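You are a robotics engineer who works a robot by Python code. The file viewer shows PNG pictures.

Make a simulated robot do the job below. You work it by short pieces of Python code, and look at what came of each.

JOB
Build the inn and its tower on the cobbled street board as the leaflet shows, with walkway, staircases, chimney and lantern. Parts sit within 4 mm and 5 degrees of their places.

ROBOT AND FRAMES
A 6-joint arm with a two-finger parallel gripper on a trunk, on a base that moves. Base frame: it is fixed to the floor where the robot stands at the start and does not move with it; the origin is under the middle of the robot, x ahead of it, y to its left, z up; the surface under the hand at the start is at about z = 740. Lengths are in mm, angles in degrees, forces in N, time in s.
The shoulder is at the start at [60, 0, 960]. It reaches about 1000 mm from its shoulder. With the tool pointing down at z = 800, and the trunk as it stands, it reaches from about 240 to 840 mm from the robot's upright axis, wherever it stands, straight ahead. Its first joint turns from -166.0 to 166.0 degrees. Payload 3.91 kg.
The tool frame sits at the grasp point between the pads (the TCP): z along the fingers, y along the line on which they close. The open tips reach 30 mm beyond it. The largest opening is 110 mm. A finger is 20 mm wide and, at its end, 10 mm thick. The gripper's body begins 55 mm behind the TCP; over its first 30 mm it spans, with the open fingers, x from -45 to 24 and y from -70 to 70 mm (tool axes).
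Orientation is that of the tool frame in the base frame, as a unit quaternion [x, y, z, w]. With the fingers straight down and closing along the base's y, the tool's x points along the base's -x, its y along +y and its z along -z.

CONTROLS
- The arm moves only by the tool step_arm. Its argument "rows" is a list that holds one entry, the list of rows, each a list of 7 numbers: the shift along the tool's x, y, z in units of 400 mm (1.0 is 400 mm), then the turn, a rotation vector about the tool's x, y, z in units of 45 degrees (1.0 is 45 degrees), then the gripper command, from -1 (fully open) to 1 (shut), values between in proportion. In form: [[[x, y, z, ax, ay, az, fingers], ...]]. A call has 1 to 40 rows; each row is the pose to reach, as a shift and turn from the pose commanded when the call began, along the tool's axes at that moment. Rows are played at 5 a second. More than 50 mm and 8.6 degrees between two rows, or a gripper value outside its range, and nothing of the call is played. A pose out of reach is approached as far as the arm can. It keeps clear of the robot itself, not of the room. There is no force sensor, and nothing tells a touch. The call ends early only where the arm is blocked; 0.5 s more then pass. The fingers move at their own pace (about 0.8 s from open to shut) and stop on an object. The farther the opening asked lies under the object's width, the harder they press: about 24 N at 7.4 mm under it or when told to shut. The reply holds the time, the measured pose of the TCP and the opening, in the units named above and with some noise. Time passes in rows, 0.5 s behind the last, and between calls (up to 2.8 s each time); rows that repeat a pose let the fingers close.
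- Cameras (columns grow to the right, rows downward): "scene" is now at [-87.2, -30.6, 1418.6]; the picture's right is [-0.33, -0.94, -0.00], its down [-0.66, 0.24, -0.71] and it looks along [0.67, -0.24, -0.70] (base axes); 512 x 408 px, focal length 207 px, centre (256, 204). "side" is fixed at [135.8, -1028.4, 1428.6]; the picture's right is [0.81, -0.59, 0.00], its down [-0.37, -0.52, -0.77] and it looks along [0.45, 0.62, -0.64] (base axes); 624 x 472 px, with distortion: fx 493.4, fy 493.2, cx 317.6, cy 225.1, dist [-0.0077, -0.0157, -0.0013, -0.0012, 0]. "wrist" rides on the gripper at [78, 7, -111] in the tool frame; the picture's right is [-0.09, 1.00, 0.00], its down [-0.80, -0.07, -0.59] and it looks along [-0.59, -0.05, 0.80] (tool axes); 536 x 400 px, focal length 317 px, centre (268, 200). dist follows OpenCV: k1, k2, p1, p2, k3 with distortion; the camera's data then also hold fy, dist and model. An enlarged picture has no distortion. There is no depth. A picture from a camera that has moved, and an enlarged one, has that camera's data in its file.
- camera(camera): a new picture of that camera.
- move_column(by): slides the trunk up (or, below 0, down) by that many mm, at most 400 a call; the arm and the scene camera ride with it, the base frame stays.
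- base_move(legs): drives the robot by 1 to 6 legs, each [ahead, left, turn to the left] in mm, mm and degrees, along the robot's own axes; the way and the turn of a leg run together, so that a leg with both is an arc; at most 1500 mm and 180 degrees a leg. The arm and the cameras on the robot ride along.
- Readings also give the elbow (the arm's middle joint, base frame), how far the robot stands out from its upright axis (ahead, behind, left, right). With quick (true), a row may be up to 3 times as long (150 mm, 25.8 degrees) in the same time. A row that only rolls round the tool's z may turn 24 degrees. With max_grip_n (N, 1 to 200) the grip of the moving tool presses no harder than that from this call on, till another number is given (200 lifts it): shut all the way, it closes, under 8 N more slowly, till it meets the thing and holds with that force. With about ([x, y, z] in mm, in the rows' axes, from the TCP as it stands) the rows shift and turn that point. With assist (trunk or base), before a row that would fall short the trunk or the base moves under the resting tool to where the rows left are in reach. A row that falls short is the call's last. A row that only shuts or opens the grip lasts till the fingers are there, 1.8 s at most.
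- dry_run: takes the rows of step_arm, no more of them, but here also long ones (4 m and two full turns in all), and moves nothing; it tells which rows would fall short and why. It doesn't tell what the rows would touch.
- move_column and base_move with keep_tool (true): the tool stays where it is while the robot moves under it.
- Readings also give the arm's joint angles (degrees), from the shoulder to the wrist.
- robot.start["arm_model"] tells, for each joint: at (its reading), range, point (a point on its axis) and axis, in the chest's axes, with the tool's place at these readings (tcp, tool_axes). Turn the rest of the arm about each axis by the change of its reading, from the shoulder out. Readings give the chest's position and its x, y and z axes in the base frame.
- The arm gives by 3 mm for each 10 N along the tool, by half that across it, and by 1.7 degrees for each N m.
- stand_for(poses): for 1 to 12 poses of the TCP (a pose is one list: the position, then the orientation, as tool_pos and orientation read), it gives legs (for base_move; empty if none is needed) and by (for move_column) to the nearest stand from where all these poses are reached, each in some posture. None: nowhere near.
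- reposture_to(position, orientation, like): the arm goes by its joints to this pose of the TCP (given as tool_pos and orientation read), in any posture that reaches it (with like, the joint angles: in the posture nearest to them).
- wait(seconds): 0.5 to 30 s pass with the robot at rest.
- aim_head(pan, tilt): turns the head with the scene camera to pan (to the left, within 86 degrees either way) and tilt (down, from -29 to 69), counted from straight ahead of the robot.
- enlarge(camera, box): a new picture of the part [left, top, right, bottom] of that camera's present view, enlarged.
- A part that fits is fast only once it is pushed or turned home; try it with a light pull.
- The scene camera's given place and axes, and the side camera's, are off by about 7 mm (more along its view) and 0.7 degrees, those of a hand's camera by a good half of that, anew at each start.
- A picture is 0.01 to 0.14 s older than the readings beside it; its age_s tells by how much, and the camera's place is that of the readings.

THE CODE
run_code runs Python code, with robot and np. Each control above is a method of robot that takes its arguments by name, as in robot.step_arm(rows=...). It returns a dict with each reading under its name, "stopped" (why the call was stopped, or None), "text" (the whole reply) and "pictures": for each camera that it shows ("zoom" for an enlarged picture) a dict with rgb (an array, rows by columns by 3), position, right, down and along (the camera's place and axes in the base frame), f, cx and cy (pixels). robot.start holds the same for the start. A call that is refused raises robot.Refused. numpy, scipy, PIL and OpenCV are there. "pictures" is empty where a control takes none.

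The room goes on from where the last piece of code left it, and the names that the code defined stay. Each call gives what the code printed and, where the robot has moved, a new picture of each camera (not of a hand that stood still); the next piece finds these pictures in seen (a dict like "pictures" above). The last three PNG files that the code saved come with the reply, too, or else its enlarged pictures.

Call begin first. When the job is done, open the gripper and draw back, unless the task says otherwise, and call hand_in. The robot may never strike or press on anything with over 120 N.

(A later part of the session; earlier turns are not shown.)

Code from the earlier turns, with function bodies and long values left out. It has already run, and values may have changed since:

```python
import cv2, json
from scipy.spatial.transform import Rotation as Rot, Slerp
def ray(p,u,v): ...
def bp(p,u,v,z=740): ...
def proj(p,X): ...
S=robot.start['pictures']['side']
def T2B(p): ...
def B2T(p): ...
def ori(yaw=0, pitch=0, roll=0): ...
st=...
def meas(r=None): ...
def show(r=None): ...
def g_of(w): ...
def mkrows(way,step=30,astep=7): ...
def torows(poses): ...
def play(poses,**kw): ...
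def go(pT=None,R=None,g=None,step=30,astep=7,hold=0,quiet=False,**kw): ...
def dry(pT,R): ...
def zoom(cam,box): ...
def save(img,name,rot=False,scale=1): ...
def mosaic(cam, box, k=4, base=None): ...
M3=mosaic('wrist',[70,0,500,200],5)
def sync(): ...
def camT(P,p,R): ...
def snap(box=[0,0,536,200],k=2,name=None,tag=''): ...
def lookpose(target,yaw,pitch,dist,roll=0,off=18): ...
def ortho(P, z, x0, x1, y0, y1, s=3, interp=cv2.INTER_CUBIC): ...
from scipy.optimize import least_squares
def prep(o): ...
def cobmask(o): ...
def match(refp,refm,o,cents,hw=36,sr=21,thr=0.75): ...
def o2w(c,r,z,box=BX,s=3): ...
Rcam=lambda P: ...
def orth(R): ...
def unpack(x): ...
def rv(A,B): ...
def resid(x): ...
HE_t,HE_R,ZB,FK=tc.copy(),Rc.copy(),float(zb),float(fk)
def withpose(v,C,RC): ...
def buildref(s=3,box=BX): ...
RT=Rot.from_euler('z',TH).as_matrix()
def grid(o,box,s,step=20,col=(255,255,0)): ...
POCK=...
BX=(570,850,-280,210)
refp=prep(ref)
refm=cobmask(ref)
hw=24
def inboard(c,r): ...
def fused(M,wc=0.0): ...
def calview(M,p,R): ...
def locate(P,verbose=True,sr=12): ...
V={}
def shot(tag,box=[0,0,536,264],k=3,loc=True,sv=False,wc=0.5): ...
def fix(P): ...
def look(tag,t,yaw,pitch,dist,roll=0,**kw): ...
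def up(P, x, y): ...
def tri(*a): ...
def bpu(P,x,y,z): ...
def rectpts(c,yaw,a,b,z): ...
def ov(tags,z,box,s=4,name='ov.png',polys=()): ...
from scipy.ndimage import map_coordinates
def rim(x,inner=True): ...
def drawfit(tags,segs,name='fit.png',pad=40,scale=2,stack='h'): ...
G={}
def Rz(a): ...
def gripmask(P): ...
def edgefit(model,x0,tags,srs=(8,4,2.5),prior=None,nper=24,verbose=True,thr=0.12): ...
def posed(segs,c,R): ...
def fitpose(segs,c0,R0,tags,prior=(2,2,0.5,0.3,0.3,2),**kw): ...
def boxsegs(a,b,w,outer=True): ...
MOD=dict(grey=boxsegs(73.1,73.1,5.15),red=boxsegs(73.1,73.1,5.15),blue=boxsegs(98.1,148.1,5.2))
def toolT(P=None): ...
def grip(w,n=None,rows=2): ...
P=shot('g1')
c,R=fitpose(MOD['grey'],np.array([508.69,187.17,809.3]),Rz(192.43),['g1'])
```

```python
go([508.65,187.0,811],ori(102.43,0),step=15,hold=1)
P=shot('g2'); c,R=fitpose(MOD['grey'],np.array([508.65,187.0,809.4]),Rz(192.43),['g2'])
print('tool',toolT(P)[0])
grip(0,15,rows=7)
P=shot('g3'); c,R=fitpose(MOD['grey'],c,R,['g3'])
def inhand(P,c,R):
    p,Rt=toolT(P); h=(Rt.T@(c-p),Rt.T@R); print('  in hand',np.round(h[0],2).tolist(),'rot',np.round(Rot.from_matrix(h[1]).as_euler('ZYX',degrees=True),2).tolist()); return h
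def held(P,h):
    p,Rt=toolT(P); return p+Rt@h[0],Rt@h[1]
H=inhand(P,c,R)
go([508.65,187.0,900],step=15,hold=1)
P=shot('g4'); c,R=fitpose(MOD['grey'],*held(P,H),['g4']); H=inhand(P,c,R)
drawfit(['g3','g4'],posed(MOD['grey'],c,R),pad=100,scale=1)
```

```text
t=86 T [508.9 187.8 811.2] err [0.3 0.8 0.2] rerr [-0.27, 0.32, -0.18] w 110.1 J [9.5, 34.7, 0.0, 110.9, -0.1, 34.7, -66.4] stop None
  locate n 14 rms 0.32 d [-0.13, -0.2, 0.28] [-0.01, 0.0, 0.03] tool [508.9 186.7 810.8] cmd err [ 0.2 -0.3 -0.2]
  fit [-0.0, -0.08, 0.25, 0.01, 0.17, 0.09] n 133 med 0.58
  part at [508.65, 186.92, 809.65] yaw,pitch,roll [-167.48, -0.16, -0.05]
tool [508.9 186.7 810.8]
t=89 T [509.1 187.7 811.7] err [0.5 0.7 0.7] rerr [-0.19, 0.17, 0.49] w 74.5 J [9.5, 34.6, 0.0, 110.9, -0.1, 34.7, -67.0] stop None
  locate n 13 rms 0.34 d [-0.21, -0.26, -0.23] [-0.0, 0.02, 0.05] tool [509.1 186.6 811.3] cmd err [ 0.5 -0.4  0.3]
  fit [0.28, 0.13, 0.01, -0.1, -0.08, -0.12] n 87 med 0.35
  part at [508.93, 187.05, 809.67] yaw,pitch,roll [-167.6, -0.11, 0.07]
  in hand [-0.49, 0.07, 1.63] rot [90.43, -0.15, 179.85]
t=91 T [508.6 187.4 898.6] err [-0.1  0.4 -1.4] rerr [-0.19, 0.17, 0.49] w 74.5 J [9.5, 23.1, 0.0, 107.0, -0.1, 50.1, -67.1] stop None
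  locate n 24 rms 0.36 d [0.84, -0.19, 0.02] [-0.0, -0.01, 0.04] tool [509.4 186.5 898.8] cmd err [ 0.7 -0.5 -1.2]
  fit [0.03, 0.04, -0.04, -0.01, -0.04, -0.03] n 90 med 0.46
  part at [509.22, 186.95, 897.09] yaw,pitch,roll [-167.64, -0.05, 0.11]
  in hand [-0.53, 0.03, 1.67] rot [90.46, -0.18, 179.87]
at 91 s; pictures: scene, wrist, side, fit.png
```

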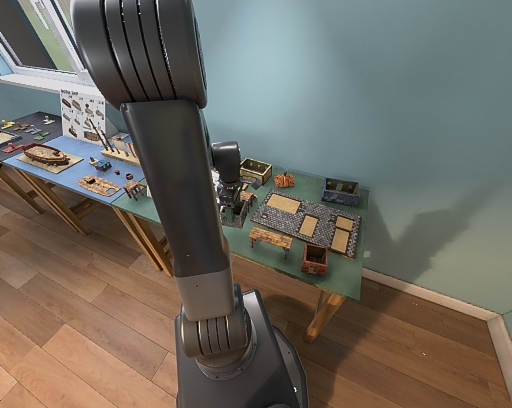

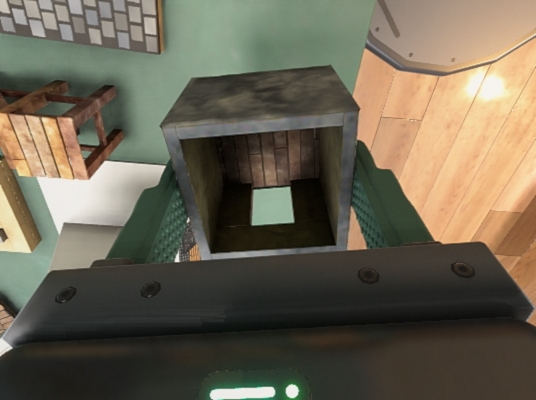

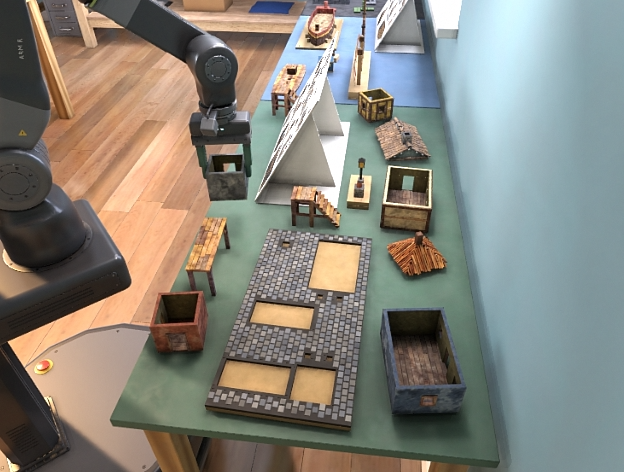

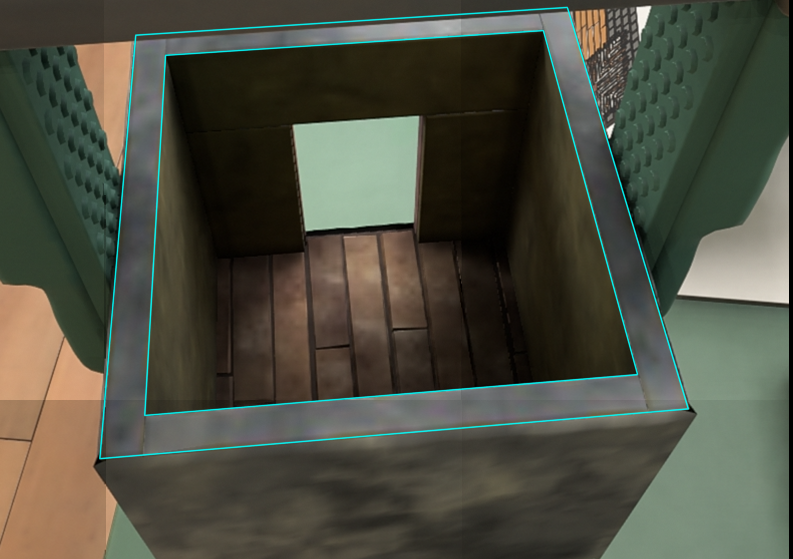

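```python
def tool_for(h,c,R):
    Rt=R@h[1].T; return np.array(c,float)-Rt@h[0], RT@Rt
def hover(tag,mod,c,R,step=10,refit=True,**kw):
    global H
    go(*tool_for(H,c,R),step=step,hold=2,quiet=True)
    P=shot(tag,**kw)
    if refit:
        cc,RR=fitpose(mod,*held(P,H),[P],verbose=False)
    else: cc,RR=held(P,H)
    print('  ->',tag,'off target',np.round(cc-np.array(c),2).tolist(),'rot',np.round(Rot.from_matrix(RR@R.T).as_rotvec(degrees=True),2).tolist(),'meas err',B2T(meas()[0]-st['p']),'w',P['w'])
    return P,cc,RR
go([600,60,905],ori(40,0))
go([700,-130,905],ori(-60,0))
tg=np.array([747.1,-170.8,0]); I3=np.eye(3); Z=np.array([0,0,1.])
P,c,R=hover('g5',MOD['grey'],tg+Z*850,I3,step=20); fix(P)
P,c,R=hover('g6',MOD['grey'],tg+Z*830,I3)
def pocketsegs(n,z=752.8):
    a,b,w,h=POCK[n]; return rim([a,b,0,w,h,z,0],False)
drawfit(['g6'],list(posed(MOD['grey'],c,R))+pocketsegs('tower'),pad=150,scale=1)
z=zoom('side',[260,310,380,420])
```

```text
t=94 T [600.5  60.6 905.2] err [0.5 0.6 0.2] rerr [-0.08, 0.08, 0.35] w 39.2 J [31.9, 28.3, 0.0, 97.7, -0.1, 54.0, -26.8] stop None
t=98 T [ 701.2 -129.   903.6] err [ 1.2  1.  -1.4] rerr [0.04, 0.34, 0.49] w 0.2 J [54.9, 41.2, 0.0, 75.7, -0.1, 63.3, 50.0] stop None
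  locate n 179 rms 0.23 d [-0.86, 0.18, -0.21] [0.03, 0.04, 0.03] tool [ 747.3 -169.5  851. ] cmd err [ 0.2  0.8 -0.7]
  part at [748.07, -170.25, 850.65] yaw,pitch,roll [0.11, 0.19, 0.01]
  -> g5 off target [0.97, 0.55, 0.65] rot [0.01, 0.19, 0.11] meas err [1.  1.2 0.2] w 0.2
  locate n 173 rms 0.26 d [0.11, -0.31, -0.33] [-0.02, 0.02, 0.02] tool [ 747.3 -170.1  831.6] cmd err [ 0.2  0.1 -0.1]
  part at [746.89, -171.21, 829.46] yaw,pitch,roll [-0.09, 0.13, -0.02]
  -> g6 off target [-0.21, -0.41, -0.54] rot [-0.02, 0.13, -0.09] meas err [-0.3  0.8 -0.2] w 0.2
at 101 s; pictures: scene, wrist, side, fit.png
```

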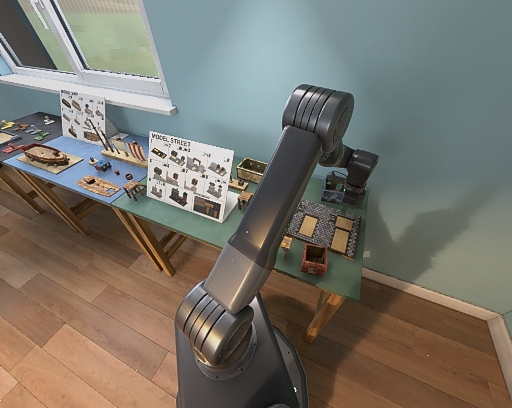

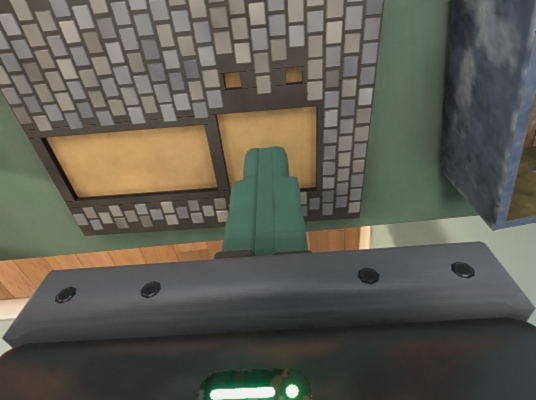

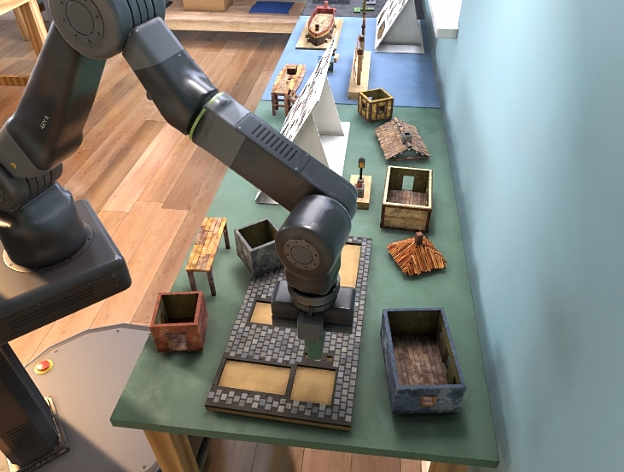

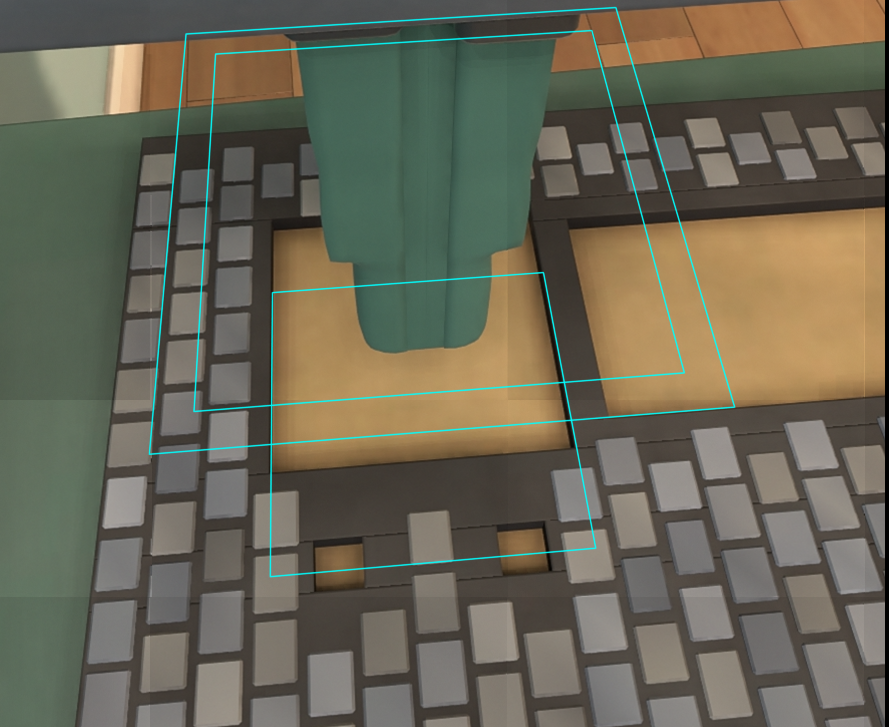

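```python
POCK={k:(a,b-20,w,h) for k,(a,b,w,h) in POCK.items()}
def inboard(c,r):
    X=BX[1]-r/3; Y=BX[3]-c/3
    if not(593+7<X<812-7 and -250+7<Y<168-7): return False
    return all(abs(X-a)>w/2+7 or abs(Y-b)>h/2+7 for a,b,w,h in POCK.values())
cents=[(c,r) for c in range(48,1440,18) for r in range(48,800,18) if inboard(c,r) and refm[r-hw:r+hw,c-hw:c+hw].mean()>0.99 and refp[r-hw:r+hw,c-hw:c+hw].std()>0.1]
print(len(cents))
go([747,-170,950],step=20)
go([680,-100,980],ori(-30,0),g=-1)
P=look('d1',[610,60,780],0,-5,330,sv=True)
ims=[]
drawfit(['g6'],pocketsegs('tower')+pocketsegs('h3')+pocketsegs('h4')+pocketsegs('st2'),pad=50,scale=1)
z=zoom('side',[180,180,330,300]); save(z['rgb'],'z.png')
```

```text
1126
t=102 T [ 747.8 -169.8  948.5] err [ 0.8  0.2 -1.5] rerr [-0.07, 0.03, 0.21] w 0.2 J [58.0, 44.8, 0.0, 60.9, 0.0, 74.1, 76.7] stop None
t=104 T [ 680.7 -100.5  980.1] err [ 0.7 -0.5  0.1] rerr [-0.08, -0.24, 0.23] w 109.6 J [52.1, 32.8, 0.0, 76.0, -0.1, 71.0, 22.9] stop None
t=106 T [602.5  54.1 984.6] err [-1.3  1.1  0.4] rerr [-0.06, -0.06, 0.32] w 109.6 J [33.3, 23.8, 0.0, 88.6, 0.9, 72.4, 11.4] stop None
  locate n 755 rms 0.14 d [0.31, 0.59, -0.26] [-0.06, -0.02, -0.07] tool [603.   53.5 984.3] cmd err [-0.8  0.5  0.1]
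at 106 s; pictures: scene, wrist, side, d1.png, fit.png, z.png
```

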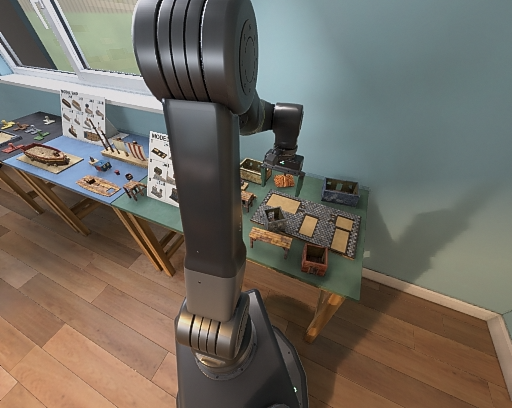

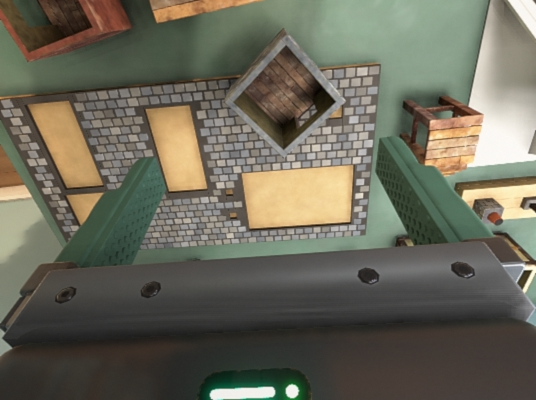

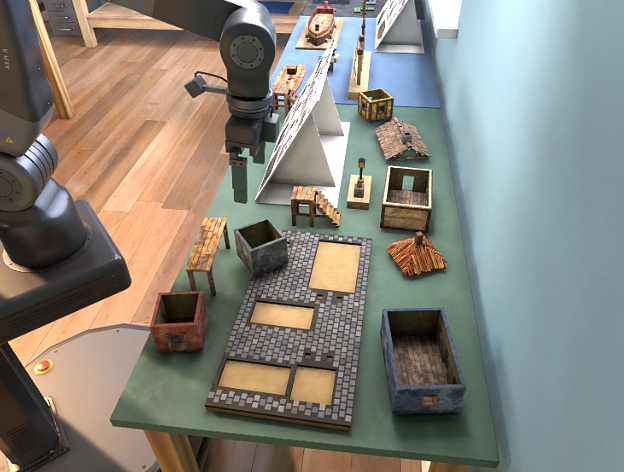

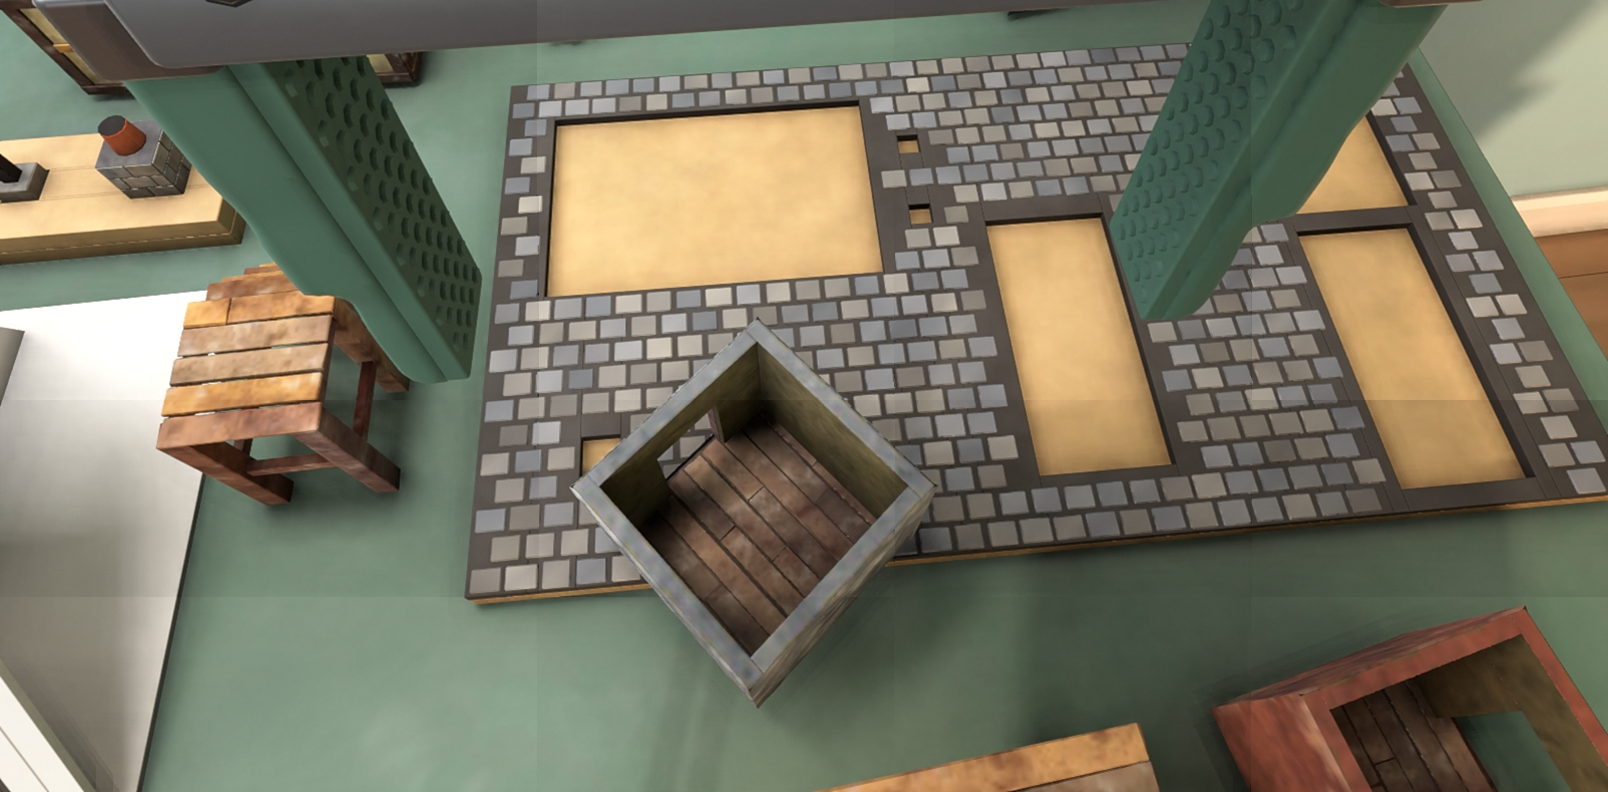

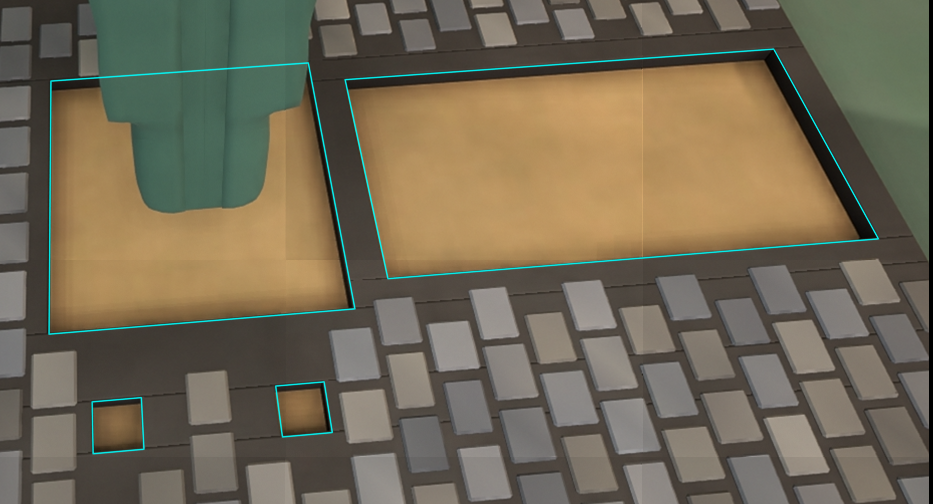

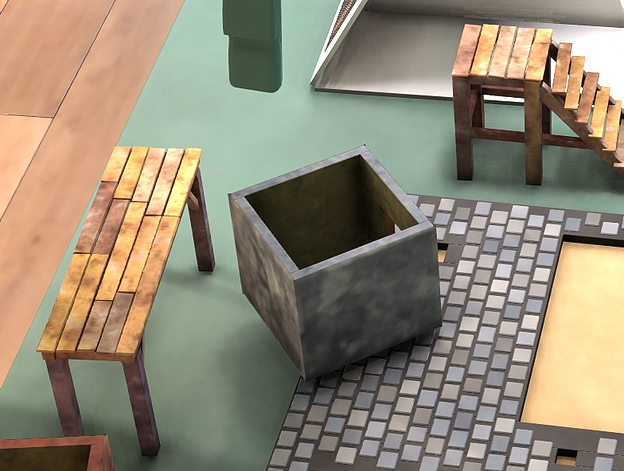

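```python
fix(V['d1'])
look('d2',[600,65,790],50,-5,270)
look('d3',[600,65,790],-40,-5,270)
pp=[(757,317),(571,488),(758,706),(938,486)]
print([bpu('d1',x,y,818) for x,y in pp])
from scipy.spatial.transform import Rotation
uvs=np.array([up(V['d1'],x,y) for x,y in pp])
# corners in the part's own frame (door at -y): order: far, left, near, right
cs=np.array([[37.2,-37.2,0],[-37.2,-37.2,0],[-37.2,37.2,0],[37.2,37.2,0]])
best=None
for cs_ in (cs,cs[[1,0,3,2]]):
    f=lambda x:(proj(V['d1'],(cs_@Rot.from_rotvec(x[3:]).as_matrix().T+x[:3])@RT.T)-uvs).ravel()
    s=least_squares(f,[590,70,818,0,0,np.radians(138)]); print(s.cost,s.x[:3],Rot.from_rotvec(s.x[3:]).as_euler('ZYX',degrees=True))
    if best is None or s.cost<best.cost: best=s
c,R=best.x[:3],Rot.from_rotvec(best.x[3:]).as_matrix()
c,R=fitpose(MOD['grey'],c,R,['d1','d2','d3'],prior=(5,5,5,5,5,5),srs=(16,10,6,3))
drawfit(['d1','d2','d3'],posed(MOD['grey'],c,R),pad=50,scale=1)
print(R.round(3).tolist())
```

```text
t=108 T [611.7  66.7 934.5] err [ 1.6  0.6 -1.2] rerr [0.1, 0.18, -0.02] w 109.6 J [30.3, 28.4, 0.0, 92.1, -3.0, 63.8, -33.5] stop None
  locate n 558 rms 0.22 d [0.7, -0.24, -1.1] [-0.07, -0.03, -0.07] tool [611.9  65.9 934. ] cmd err [ 1.8 -0.2 -1.7]
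t=112 T [601.3  55.8 934.8] err [ 0.3  0.9 -0.9] rerr [0.04, 0.22, -0.01] w 109.6 J [34.6, 27.1, 0.0, 92.7, 4.4, 63.6, 48.6] stop None
  locate n 510 rms 0.17 d [0.8, -0.44, -0.12] [-0.01, 0.0, 0.0] tool [602.1  54.6 934.1] cmd err [ 1.  -0.4 -1.6]
[array([658.5,  62.7, 818. ]), array([608.9, 120.3, 818. ]), array([547.9,  69.4, 818. ]), array([600.1,  13.1, 818. ])]
48432.81068822661 [ 875.2   62.5 -387.2] [ -50.1   -8.1 -169.6]
29.289110088752906 [600.9  65.7 828.3] [131.7  -2.9  -5.3]
  fit [2.15, 1.2, -3.86, -5.68, 1.8, -1.48] n 509 med 0.39
  part at [603.09, 66.9, 824.47] yaw,pitch,roll [130.12, 0.19, -0.17]
[[-0.644, -0.765, -0.004], [0.765, -0.644, 0.001], [-0.003, -0.003, 1.0]]
at 112 s; pictures: scene, wrist, side, fit.png
```

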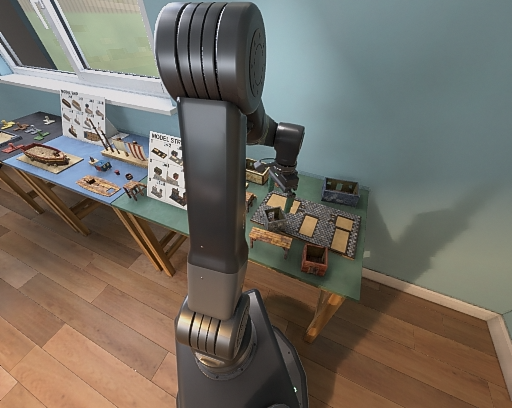

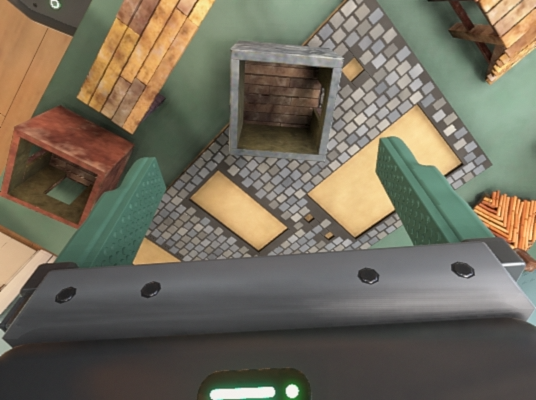

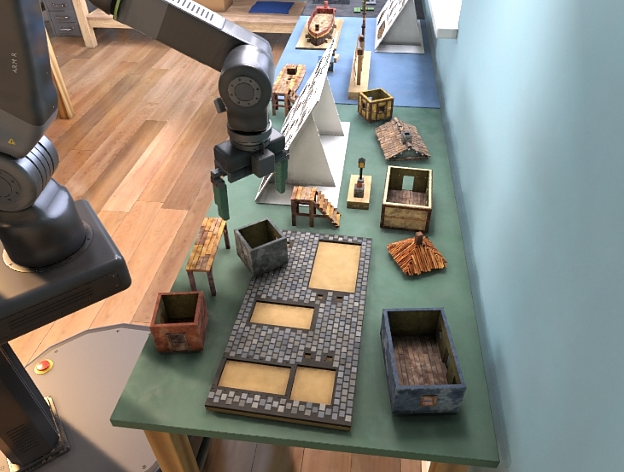

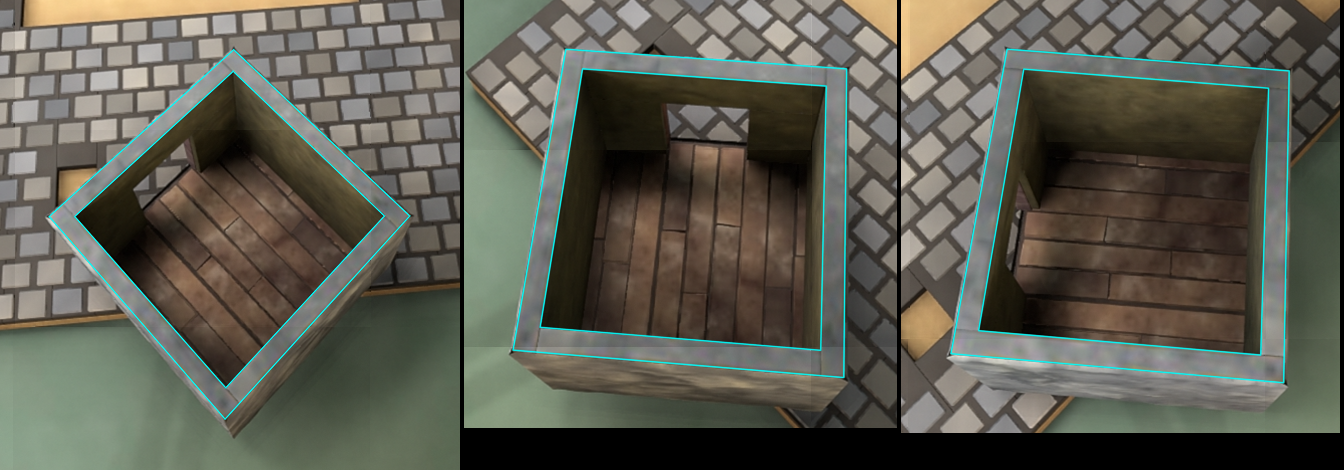

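```python
fix(V['d3'])
cg,Rg=c.copy(),Rz(130.12)
go([603.1,66.9,880],ori(40.12,0),hold=1)
P=shot('g7'); fix(P)
go([603.1,66.9,819],ori(40.12,0),step=15,hold=1)
grip(0,200,rows=7)
P=shot('g8'); c,R=fitpose(MOD['grey'],cg,Rg,[P]); H=inhand(P,c,R)
go([603.1,66.9,825],step=3,hold=2)
P=shot('g9'); c,R=fitpose(MOD['grey'],*held(P,H),[P],srs=(16,8,4,2.5),prior=(2,2,2,1,1,2)); inhand(P,c,R)
r=robot.wait(seconds=4); st['last']=r; show()
P=shot('g10'); c,R=fitpose(MOD['grey'],*held(P,H),[P],srs=(16,8,4,2.5),prior=(2,2,2,1,1,2)); inhand(P,c,R)
go([630,40,825],ori(10,0))
P=shot('g11'); c,R=fitpose(MOD['grey'],*held(P,H),[P],srs=(16,8,4,2.5),prior=(2,2,2,1,1,2)); inhand(P,c,R)
drawfit(['g11'],posed(MOD['grey'],c,R),pad=150,scale=1)
```

```text
t=114 T [602.3  66.4 879.6] err [-0.8 -0.5 -0.4] rerr [0.08, -0.08, 0.12] w 109.6 J [31.1, 31.0, 0.0, 98.6, 0.1, 50.2, -26.2] stop None
  locate n 371 rms 0.26 d [-0.01, 0.63, 0.32] [-0.03, -0.03, 0.02] tool [602.8  67.  880. ] cmd err [-0.3  0.1  0. ]
t=116 T [604.3  68.5 818.8] err [ 1.2  1.6 -0.2] rerr [0.16, -0.01, 0.0] w 109.6 J [31.1, 38.1, 0.0, 100.7, 0.1, 41.0, -26.0] stop None
t=118 T [603.3  67.2 820.4] err [0.2 0.3 1.4] rerr [0.09, 0.24, 0.12] w 74.3 J [31.1, 38.1, 0.0, 100.6, 0.2, 41.5, -26.1] stop None
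  locate n 174 rms 0.31 d [0.78, 1.02, -0.19] [-0.21, 0.04, -0.09] tool [604.   67.8 819.5] cmd err [0.9 0.9 0.5]
  fit [0.2, 0.14, 0.36, -0.06, 0.09, 0.18] n 85 med 0.47
  part at [603.29, 67.03, 824.82] yaw,pitch,roll [130.3, -0.01, 0.11]
  in hand [1.04, -0.09, -5.33] rot [89.75, -0.04, 179.81]
t=119 T [604.3  67.9 826. ] err [1.2 1.  1. ] rerr [0.09, 0.24, 0.12] w 74.3 J [31.1, 37.4, 0.0, 100.3, 0.2, 42.4, -26.1] stop None
  locate n 188 rms 0.32 d [0.26, 0.97, -0.57] [-0.11, 0.03, -0.15] tool [604.5  68.  825.6] cmd err [1.4 1.1 0.6]
  fit [-0.15, -0.05, -0.03, -0.57, 0.41, -0.16] n 85 med 0.50
  part at [603.63, 67.2, 830.87] yaw,pitch,roll [130.14, 0.14, 0.71]
  in hand [1.18, -0.03, -5.3] rot [89.91, -0.21, -179.5]
t=123 T [604.4  67.4 826.2] err [1.3 0.5 1.2] rerr [0.09, 0.24, 0.12] w 74.3 J [31.2, 37.4, 0.0, 100.3, 0.2, 42.5, -26.2] stop None
  locate n 194 rms 0.30 d [0.21, 0.9, -0.2] [-0.07, 0.09, -0.15] tool [604.5  67.5 826.1] cmd err [1.4 0.6 1.1]
  fit [-0.17, -0.05, -0.02, -0.65, 0.37, -0.18] n 85 med 0.44
  part at [603.62, 66.73, 831.41] yaw,pitch,roll [130.12, 0.16, 0.75]
  in hand [1.2, -0.02, -5.31] rot [89.93, -0.3, -179.49]
t=125 T [630.5  41.5 826.5] err [0.5 1.5 1.5] rerr [0.1, 0.05, -0.25] w 74.3 J [35.2, 39.4, 0.0, 96.1, 0.0, 44.5, 0.2] stop None
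  locate n 205 rms 0.32 d [0.4, 0.19, -0.11] [-0.08, -0.0, 0.0] tool [630.9  40.8 825.9] cmd err [0.9 0.8 0.9]
  fit [0.0, 0.19, -0.21, -0.61, 0.13, -0.34] n 80 med 0.45
  part at [629.93, 40.69, 830.99] yaw,pitch,roll [99.67, 0.59, 0.13]
  in hand [1.01, 0.1, -5.12] rot [90.09, -0.62, -179.96]
at 125 s; pictures: scene, wrist, side, fit.png
```

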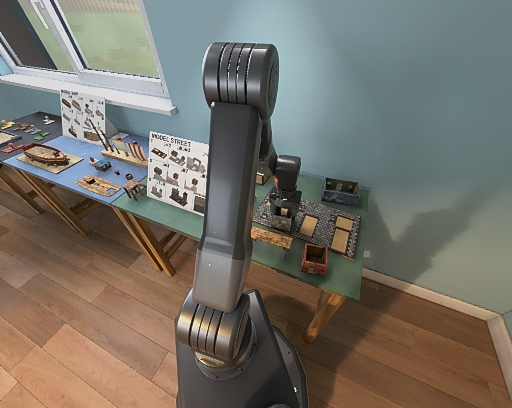

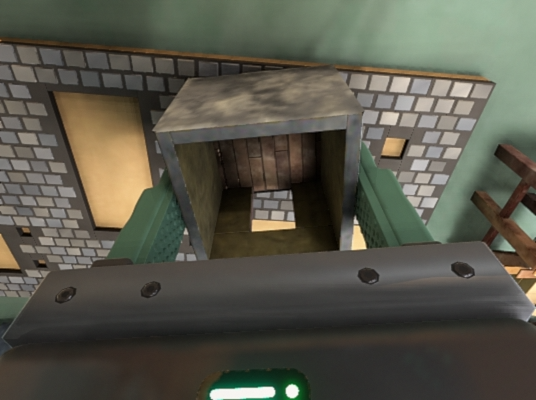

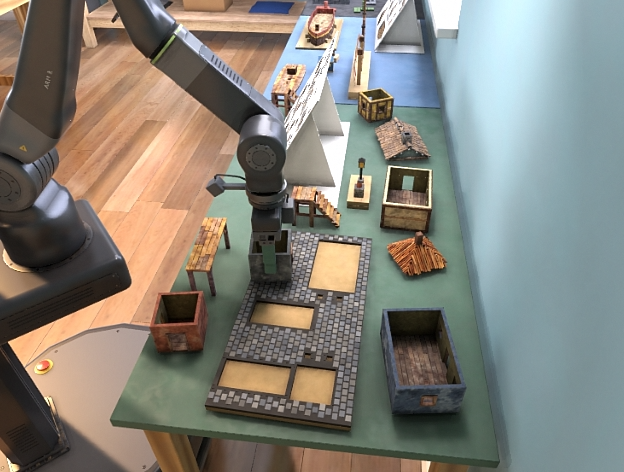

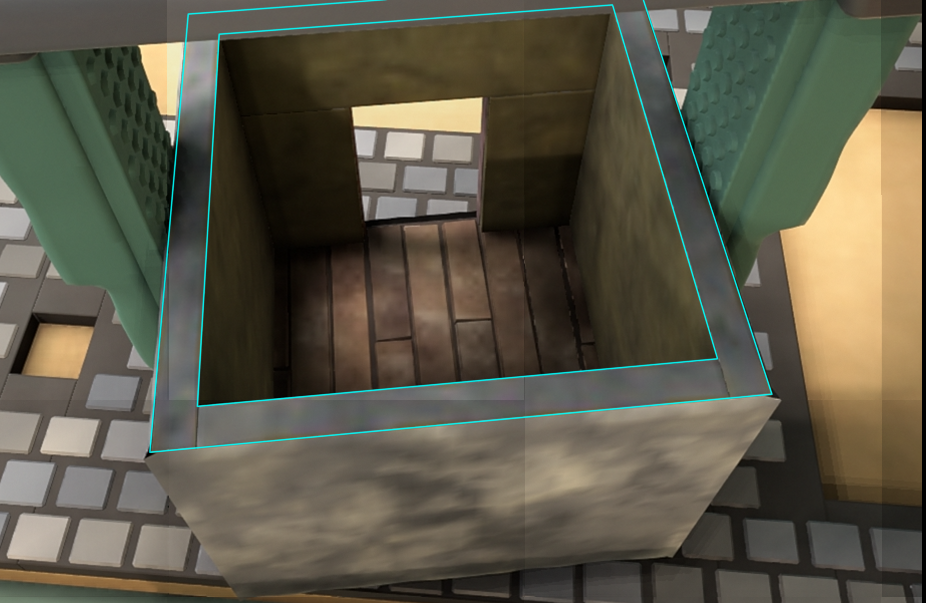

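```python
def flow(Pa,Pb,ptsT,hw=22,sr=10):
    ga=prep(Pa['rgb']); gb=prep(Pb['rgb']); out=[]
    for u,v in proj(Pa,np.array(ptsT)@RT.T).astype(int):
        if min(u,v)<hw+sr or u>ga.shape[1]-hw-sr or v>ga.shape[0]-hw-sr: continue
        res=cv2.matchTemplate(gb[v-hw-sr:v+hw+sr,u-hw-sr:u+hw+sr],ga[v-hw:v+hw,u-hw:u+hw],cv2.TM_CCOEFF_NORMED); y,x=np.unravel_index(res.argmax(),res.shape)
        out.append((int(x-sr),int(y-sr),round(float(res.max()),2)))
    return out
c8,R8=held(V['g8'],H)
pp=posed([[0,20,-50],[10,0,-60],[-10,0,-60],[0,37,-55],[15,37,-30],[-15,37,-45],[10,-31,-40]],c8,R8)
for t in ('g9','g10','g11'): print(flow(V['g8'],V[t],pp))
def carry(p,R=None,step=20,astep=5,hold=1,**kw):
    w0=st['last']['gripper_width']; r=go(p,R,step=step,astep=astep,hold=hold,**kw)
    if abs(r['gripper_width']-w0)>1.5: raise RuntimeError('opening changed %s -> %s'%(w0,r['gripper_width']))
def hover(tag,mod,c,R,step=10,refit=True,prior=(1,1,0.5,0.15,0.15,1),**kw):
    carry(*tool_for(H,c,R),step=step,hold=2,quiet=True)
    P=shot(tag,**kw)
    if refit: cc,RR=fitpose(mod,*held(P,H),[P],verbose=False,prior=prior)
    else: cc,RR=held(P,H)
    print('  ->',tag,'off target',np.round(cc-np.array(c),2).tolist(),'rot',np.round(Rot.from_matrix(RR@R.T).as_rotvec(degrees=True),2).tolist(),'meas err',B2T(meas()[0]-st['p']),'w',P['w'])
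    return P,cc,RR
fix(V['g11'])
carry([680,-60,830],ori(-40,0))
tg=np.array([*POCK['tower'][:2],0])
P,c,R=hover('g12',MOD['grey'],tg+Z*832,I3,step=20); fix(P)
P,c,R=hover('g13',MOD['grey'],tg+Z*827.5,I3)
print(flow(V['g8'],P,pp))
drawfit([P],list(posed(MOD['grey'],c,R))+pocketsegs('tower')+pocketsegs('h3')+pocketsegs('h4')+pocketsegs('st2'),pad=100,scale=1)
```

```text
[(0, 0, 1.0), (0, 0, 1.0), (0, 0, 0.99), (-1, 0, 0.76), (-3, 3, 0.59), (5, -7, 0.67), (-1, -10, 0.66)]
[(0, 0, 1.0), (0, 0, 1.0), (0, 0, 0.99), (-2, 0, 0.76), (-3, 3, 0.61), (4, -8, 0.65), (-1, -10, 0.72)]
[(-1, 0, 0.99), (0, 0, 0.93), (0, 0, 0.98), (-2, 1, 0.69), (-2, 1, 0.77), (-1, 0, 0.5), (-1, -10, 0.79)]
t=127 T [679.  -61.5 830.2] err [-1.  -1.5  0.2] rerr [0.23, -0.1, 0.31] w 74.3 J [47.8, 43.7, 0.0, 86.0, 0.1, 50.2, 37.1] stop None
  locate n 131 rms 0.42 d [0.08, 0.47, -0.17] [-0.04, 0.07, -0.11] tool [ 747.6 -192.9  825.8] cmd err [ 0.4 -1.1 -0.8]
  part at [747.51, -191.8, 831.19] yaw,pitch,roll [-0.03, -0.06, 0.14]
  -> g12 off target [0.41, -1.0, -0.81] rot [0.14, -0.06, -0.03] meas err [-0.4 -1.2 -0.6] w 74.3
  locate n 137 rms 0.42 d [0.6, 0.12, 0.23] [0.03, 0.03, -0.05] tool [ 746.5 -191.6  822.8] cmd err [-0.7  0.2  0.7]
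  part at [746.42, -190.51, 828.2] yaw,pitch,roll [0.05, -0.03, 0.13]
  -> g13 off target [-0.68, 0.29, 0.7] rot [0.13, -0.03, 0.05] meas err [-1.2  0.9 -0.1] w 74.3
[(0, 0, 0.99), (0, 0, 0.93), (-1, 0, 0.96), (-4, 2, 0.64), (-2, 2, 0.78), (2, -2, 0.72), (-10, -1, 0.23)]
at 130 s; pictures: scene, wrist, side, fit.png
```

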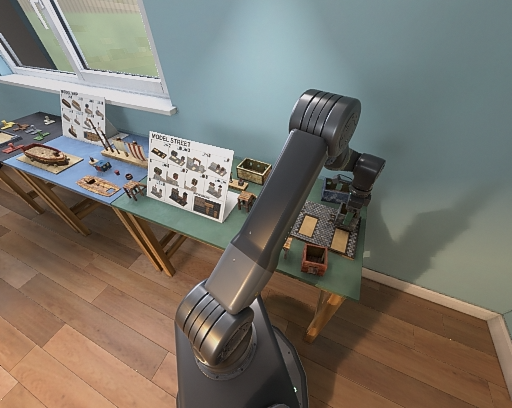

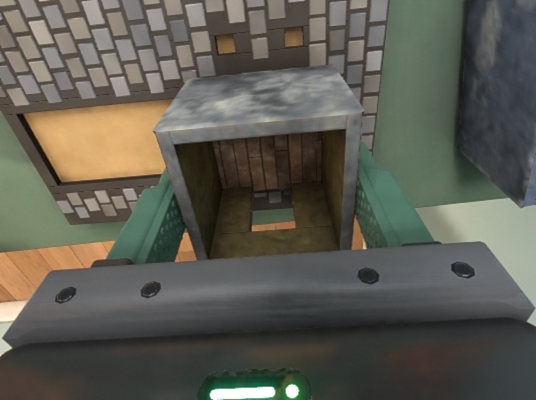

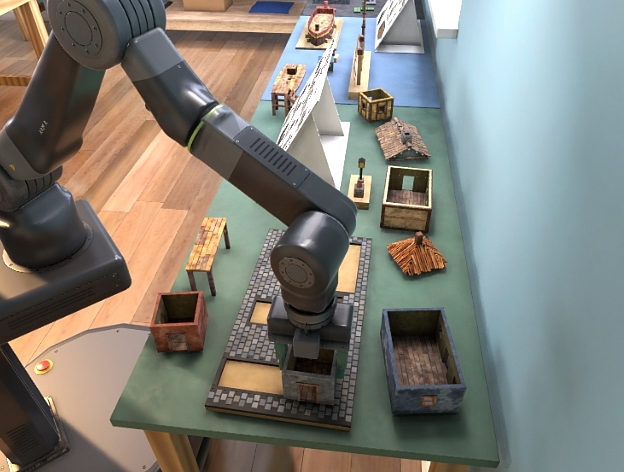

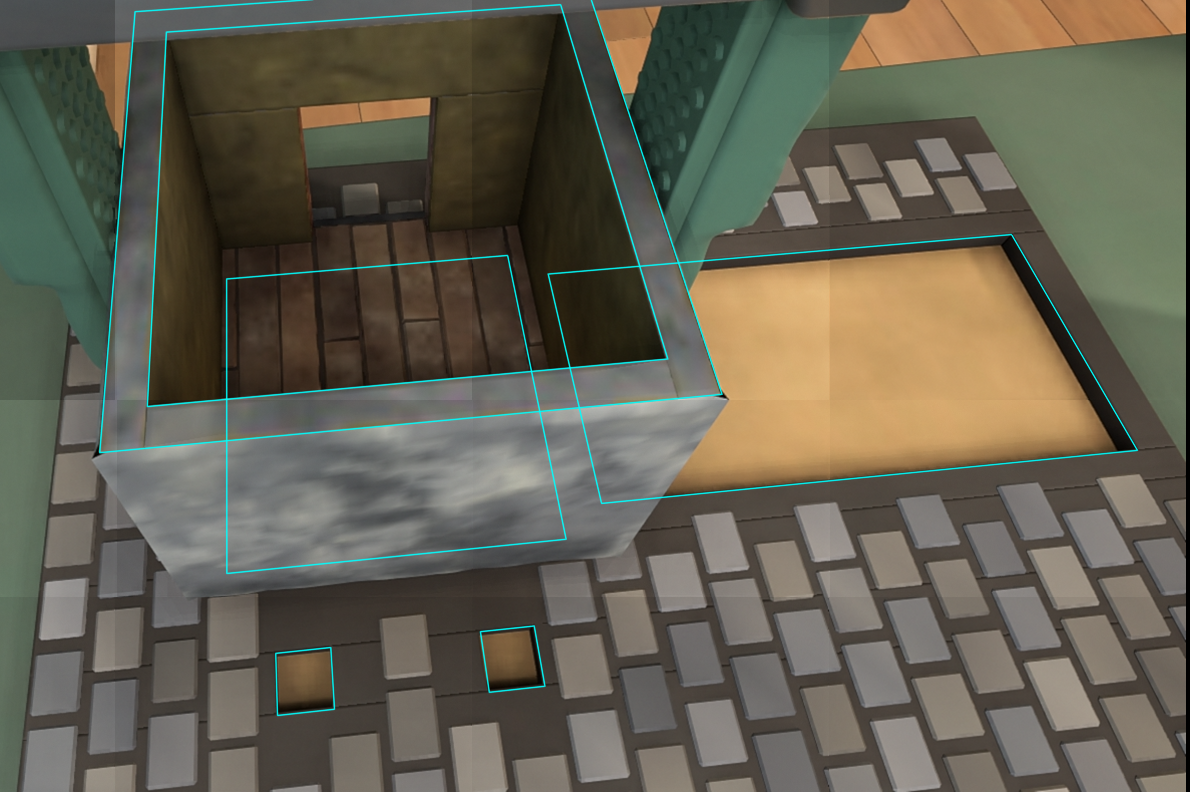

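```python
fix(P)
P,c,R=hover('g14',MOD['grey'],tg+Z*825.5,I3,step=2); fix(P)
P,c,R=hover('g15',MOD['grey'],tg+Z*822,I3,step=2)
P,c,R=hover('g16',MOD['grey'],tg+Z*819.5,I3,step=2)
P,c,R=hover('g17',MOD['grey'],tg+Z*817.5,I3,step=2)
print(flow(V['g8'],P,pp))
```

```text
locate n 136 rms 0.44 d [-0.41, 0.33, -0.49] [-0.01, 0.07, -0.07] tool [ 746.4 -192.4  819.7] cmd err [-0.8 -0.6 -0.4]
  part at [746.36, -191.3, 825.07] yaw,pitch,roll [0.05, -0.07, 0.11]
  -> g14 off target [-0.74, -0.5, -0.43] rot [0.11, -0.07, 0.05] meas err [-0.5 -0.3 -0.5] w 74.3
  locate n 132 rms 0.44 d [0.41, -0.17, -0.12] [0.01, 0.08, -0.07] tool [ 747.7 -191.6  817.4] cmd err [0.5 0.2 0.7]
  part at [747.61, -190.44, 822.75] yaw,pitch,roll [-0.41, -0.15, -0.37]
  -> g15 off target [0.51, 0.36, 0.75] rot [-0.37, -0.15, -0.42] meas err [0.3 0.6 1. ] w 74.3
  locate n 133 rms 0.44 d [0.23, -0.23, 0.39] [-0.05, 0.02, -0.13] tool [ 747.2 -191.6  814.9] cmd err [-0.   0.2  0.8]
  part at [747.08, -190.45, 820.28] yaw,pitch,roll [-0.43, -0.18, -0.35]
  -> g16 off target [-0.02, 0.35, 0.78] rot [-0.36, -0.18, -0.43] meas err [-0.3  1.1  1.5] w 74.3
  locate n 112 rms 0.47 d [0.26, -0.34, 0.67] [0.01, 0.02, -0.14] tool [ 747.4 -191.7  814.5] cmd err [0.2 0.1 2.4]
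  part at [747.32, -190.57, 819.9] yaw,pitch,roll [-0.34, -0.07, -0.2]
  -> g17 off target [0.22, 0.23, 2.4] rot [-0.2, -0.07, -0.34] meas err [-0.   1.1  3.2] w 74.3
[(-1, 0, 0.99), (0, 0, 0.93), (-1, 0, 0.95), (-4, 2, 0.68), (-2, 1, 0.79), (1, -2, 0.64), (10, -2, 0.35)]
at 134 s; pictures: scene, wrist, side, 614_zoom.png, 615_zoom.png, 616_zoom.png
```

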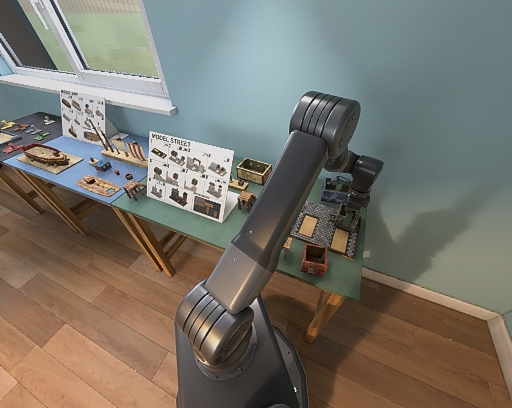

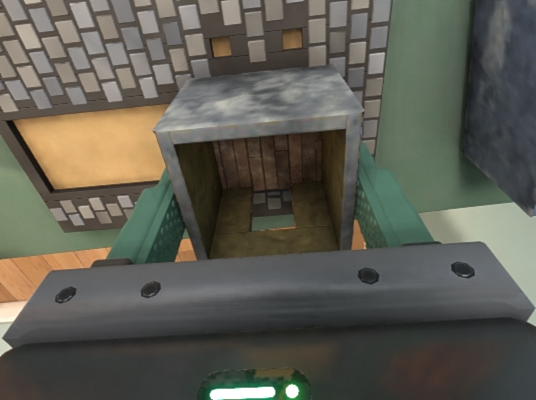

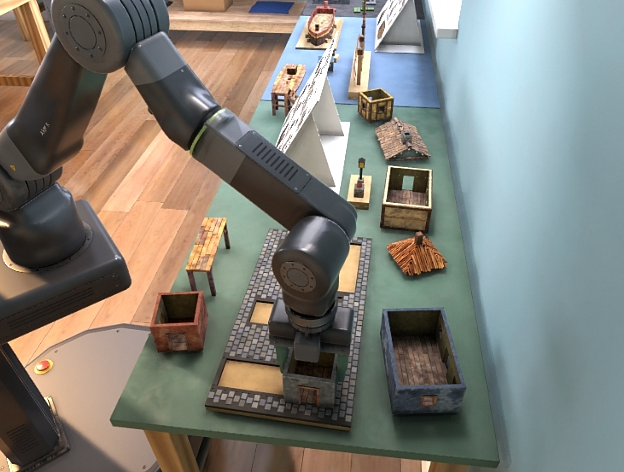

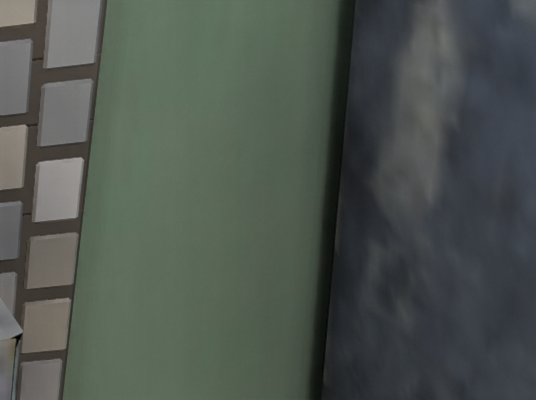

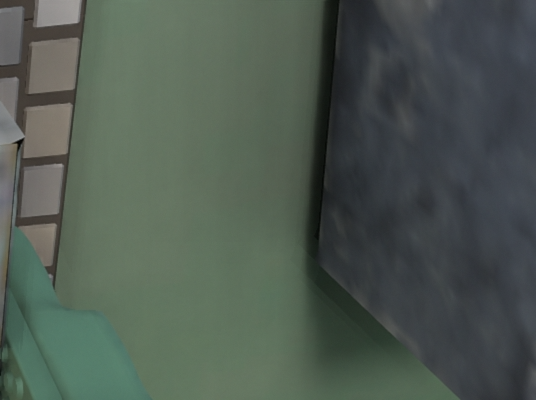

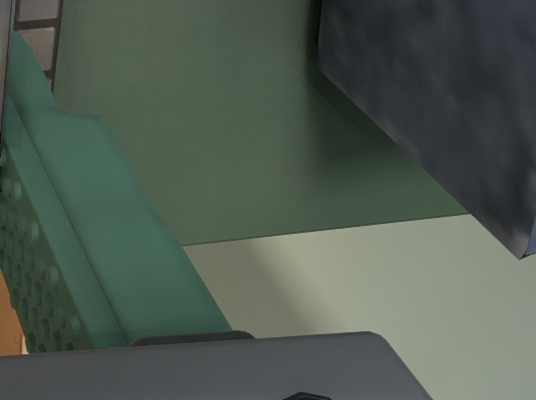

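```python
def rel(d,**kw): return go(B2T(st['p'])+np.array(d,float),**kw)
rel([0,0,1.5],quiet=True); grip(92,rows=5); rel([0,0,70],step=12,hold=1)
P=shot('g18'); fix(P); c,R=fitpose(MOD['grey'],tg+Z*819.8,I3,[P]); G['greyset']=(c,R)
go([820,-150,910],ori(-80,0),g=-1)
cb,Rb=np.array([906.19,-136.26,809.4]),Rz(190.27)
go([906.2,-136.3,870],ori(-79.73,0),hold=2)
P=shot('bl1'); c,R=fitpose(MOD['blue'],cb,Rb,[P])
drawfit([P],posed(MOD['blue'],c,R),pad=100,scale=0.8)
```

```text
t=136 T [ 747.8 -191.5  813.6] err [ 0.6  0.3 -0.1] rerr [-0.32, -0.28, -0.43] w 92.5 J [59.8, 54.9, 0.0, 66.0, -0.2, 58.7, 76.1] stop None
t=138 T [ 746.6 -190.   883.5] err [-0.6  1.8 -0.2] rerr [-0.32, -0.28, -0.43] w 92.5 J [59.8, 49.4, 0.0, 63.7, -0.2, 66.4, 76.1] stop None
  locate n 158 rms 0.34 d [0.33, -0.12, 0.63] [-0.08, 0.08, -0.07] tool [ 747.  -190.8  884.2] cmd err [-0.2  1.   0.5]
  fit [0.25, -0.06, -0.15, -0.16, -0.05, -0.43] n 165 med 0.41
  part at [747.35, -190.86, 819.65] yaw,pitch,roll [-0.43, -0.05, -0.16]
t=139 T [ 821.  -148.   911.4] err [1.  2.  1.4] rerr [0.21, 0.29, -0.1] w 109.8 J [54.9, 55.3, 0.0, 47.3, 0.2, 77.7, 70.3] stop None
t=140 T [ 906.4 -134.   870.4] err [0.2 2.3 0.4] rerr [0.03, 0.11, 0.14] w 109.8 J [52.6, 70.6, 0.0, 22.9, 0.0, 86.5, 72.1] stop None
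  locate n 118 rms 0.42 d [0.27, 0.34, 0.37] [-0.05, 0.01, 0.01] tool [ 906.9 -134.6  871. ] cmd err [0.7 1.7 1. ]
  fit [-0.03, 0.05, 0.19, -0.06, 0.08, -0.05] n 148 med 0.24
  part at [906.16, -136.21, 809.59] yaw,pitch,roll [-169.78, -0.09, 0.05]
at 140 s; pictures: scene, wrist, side, fit.png
```

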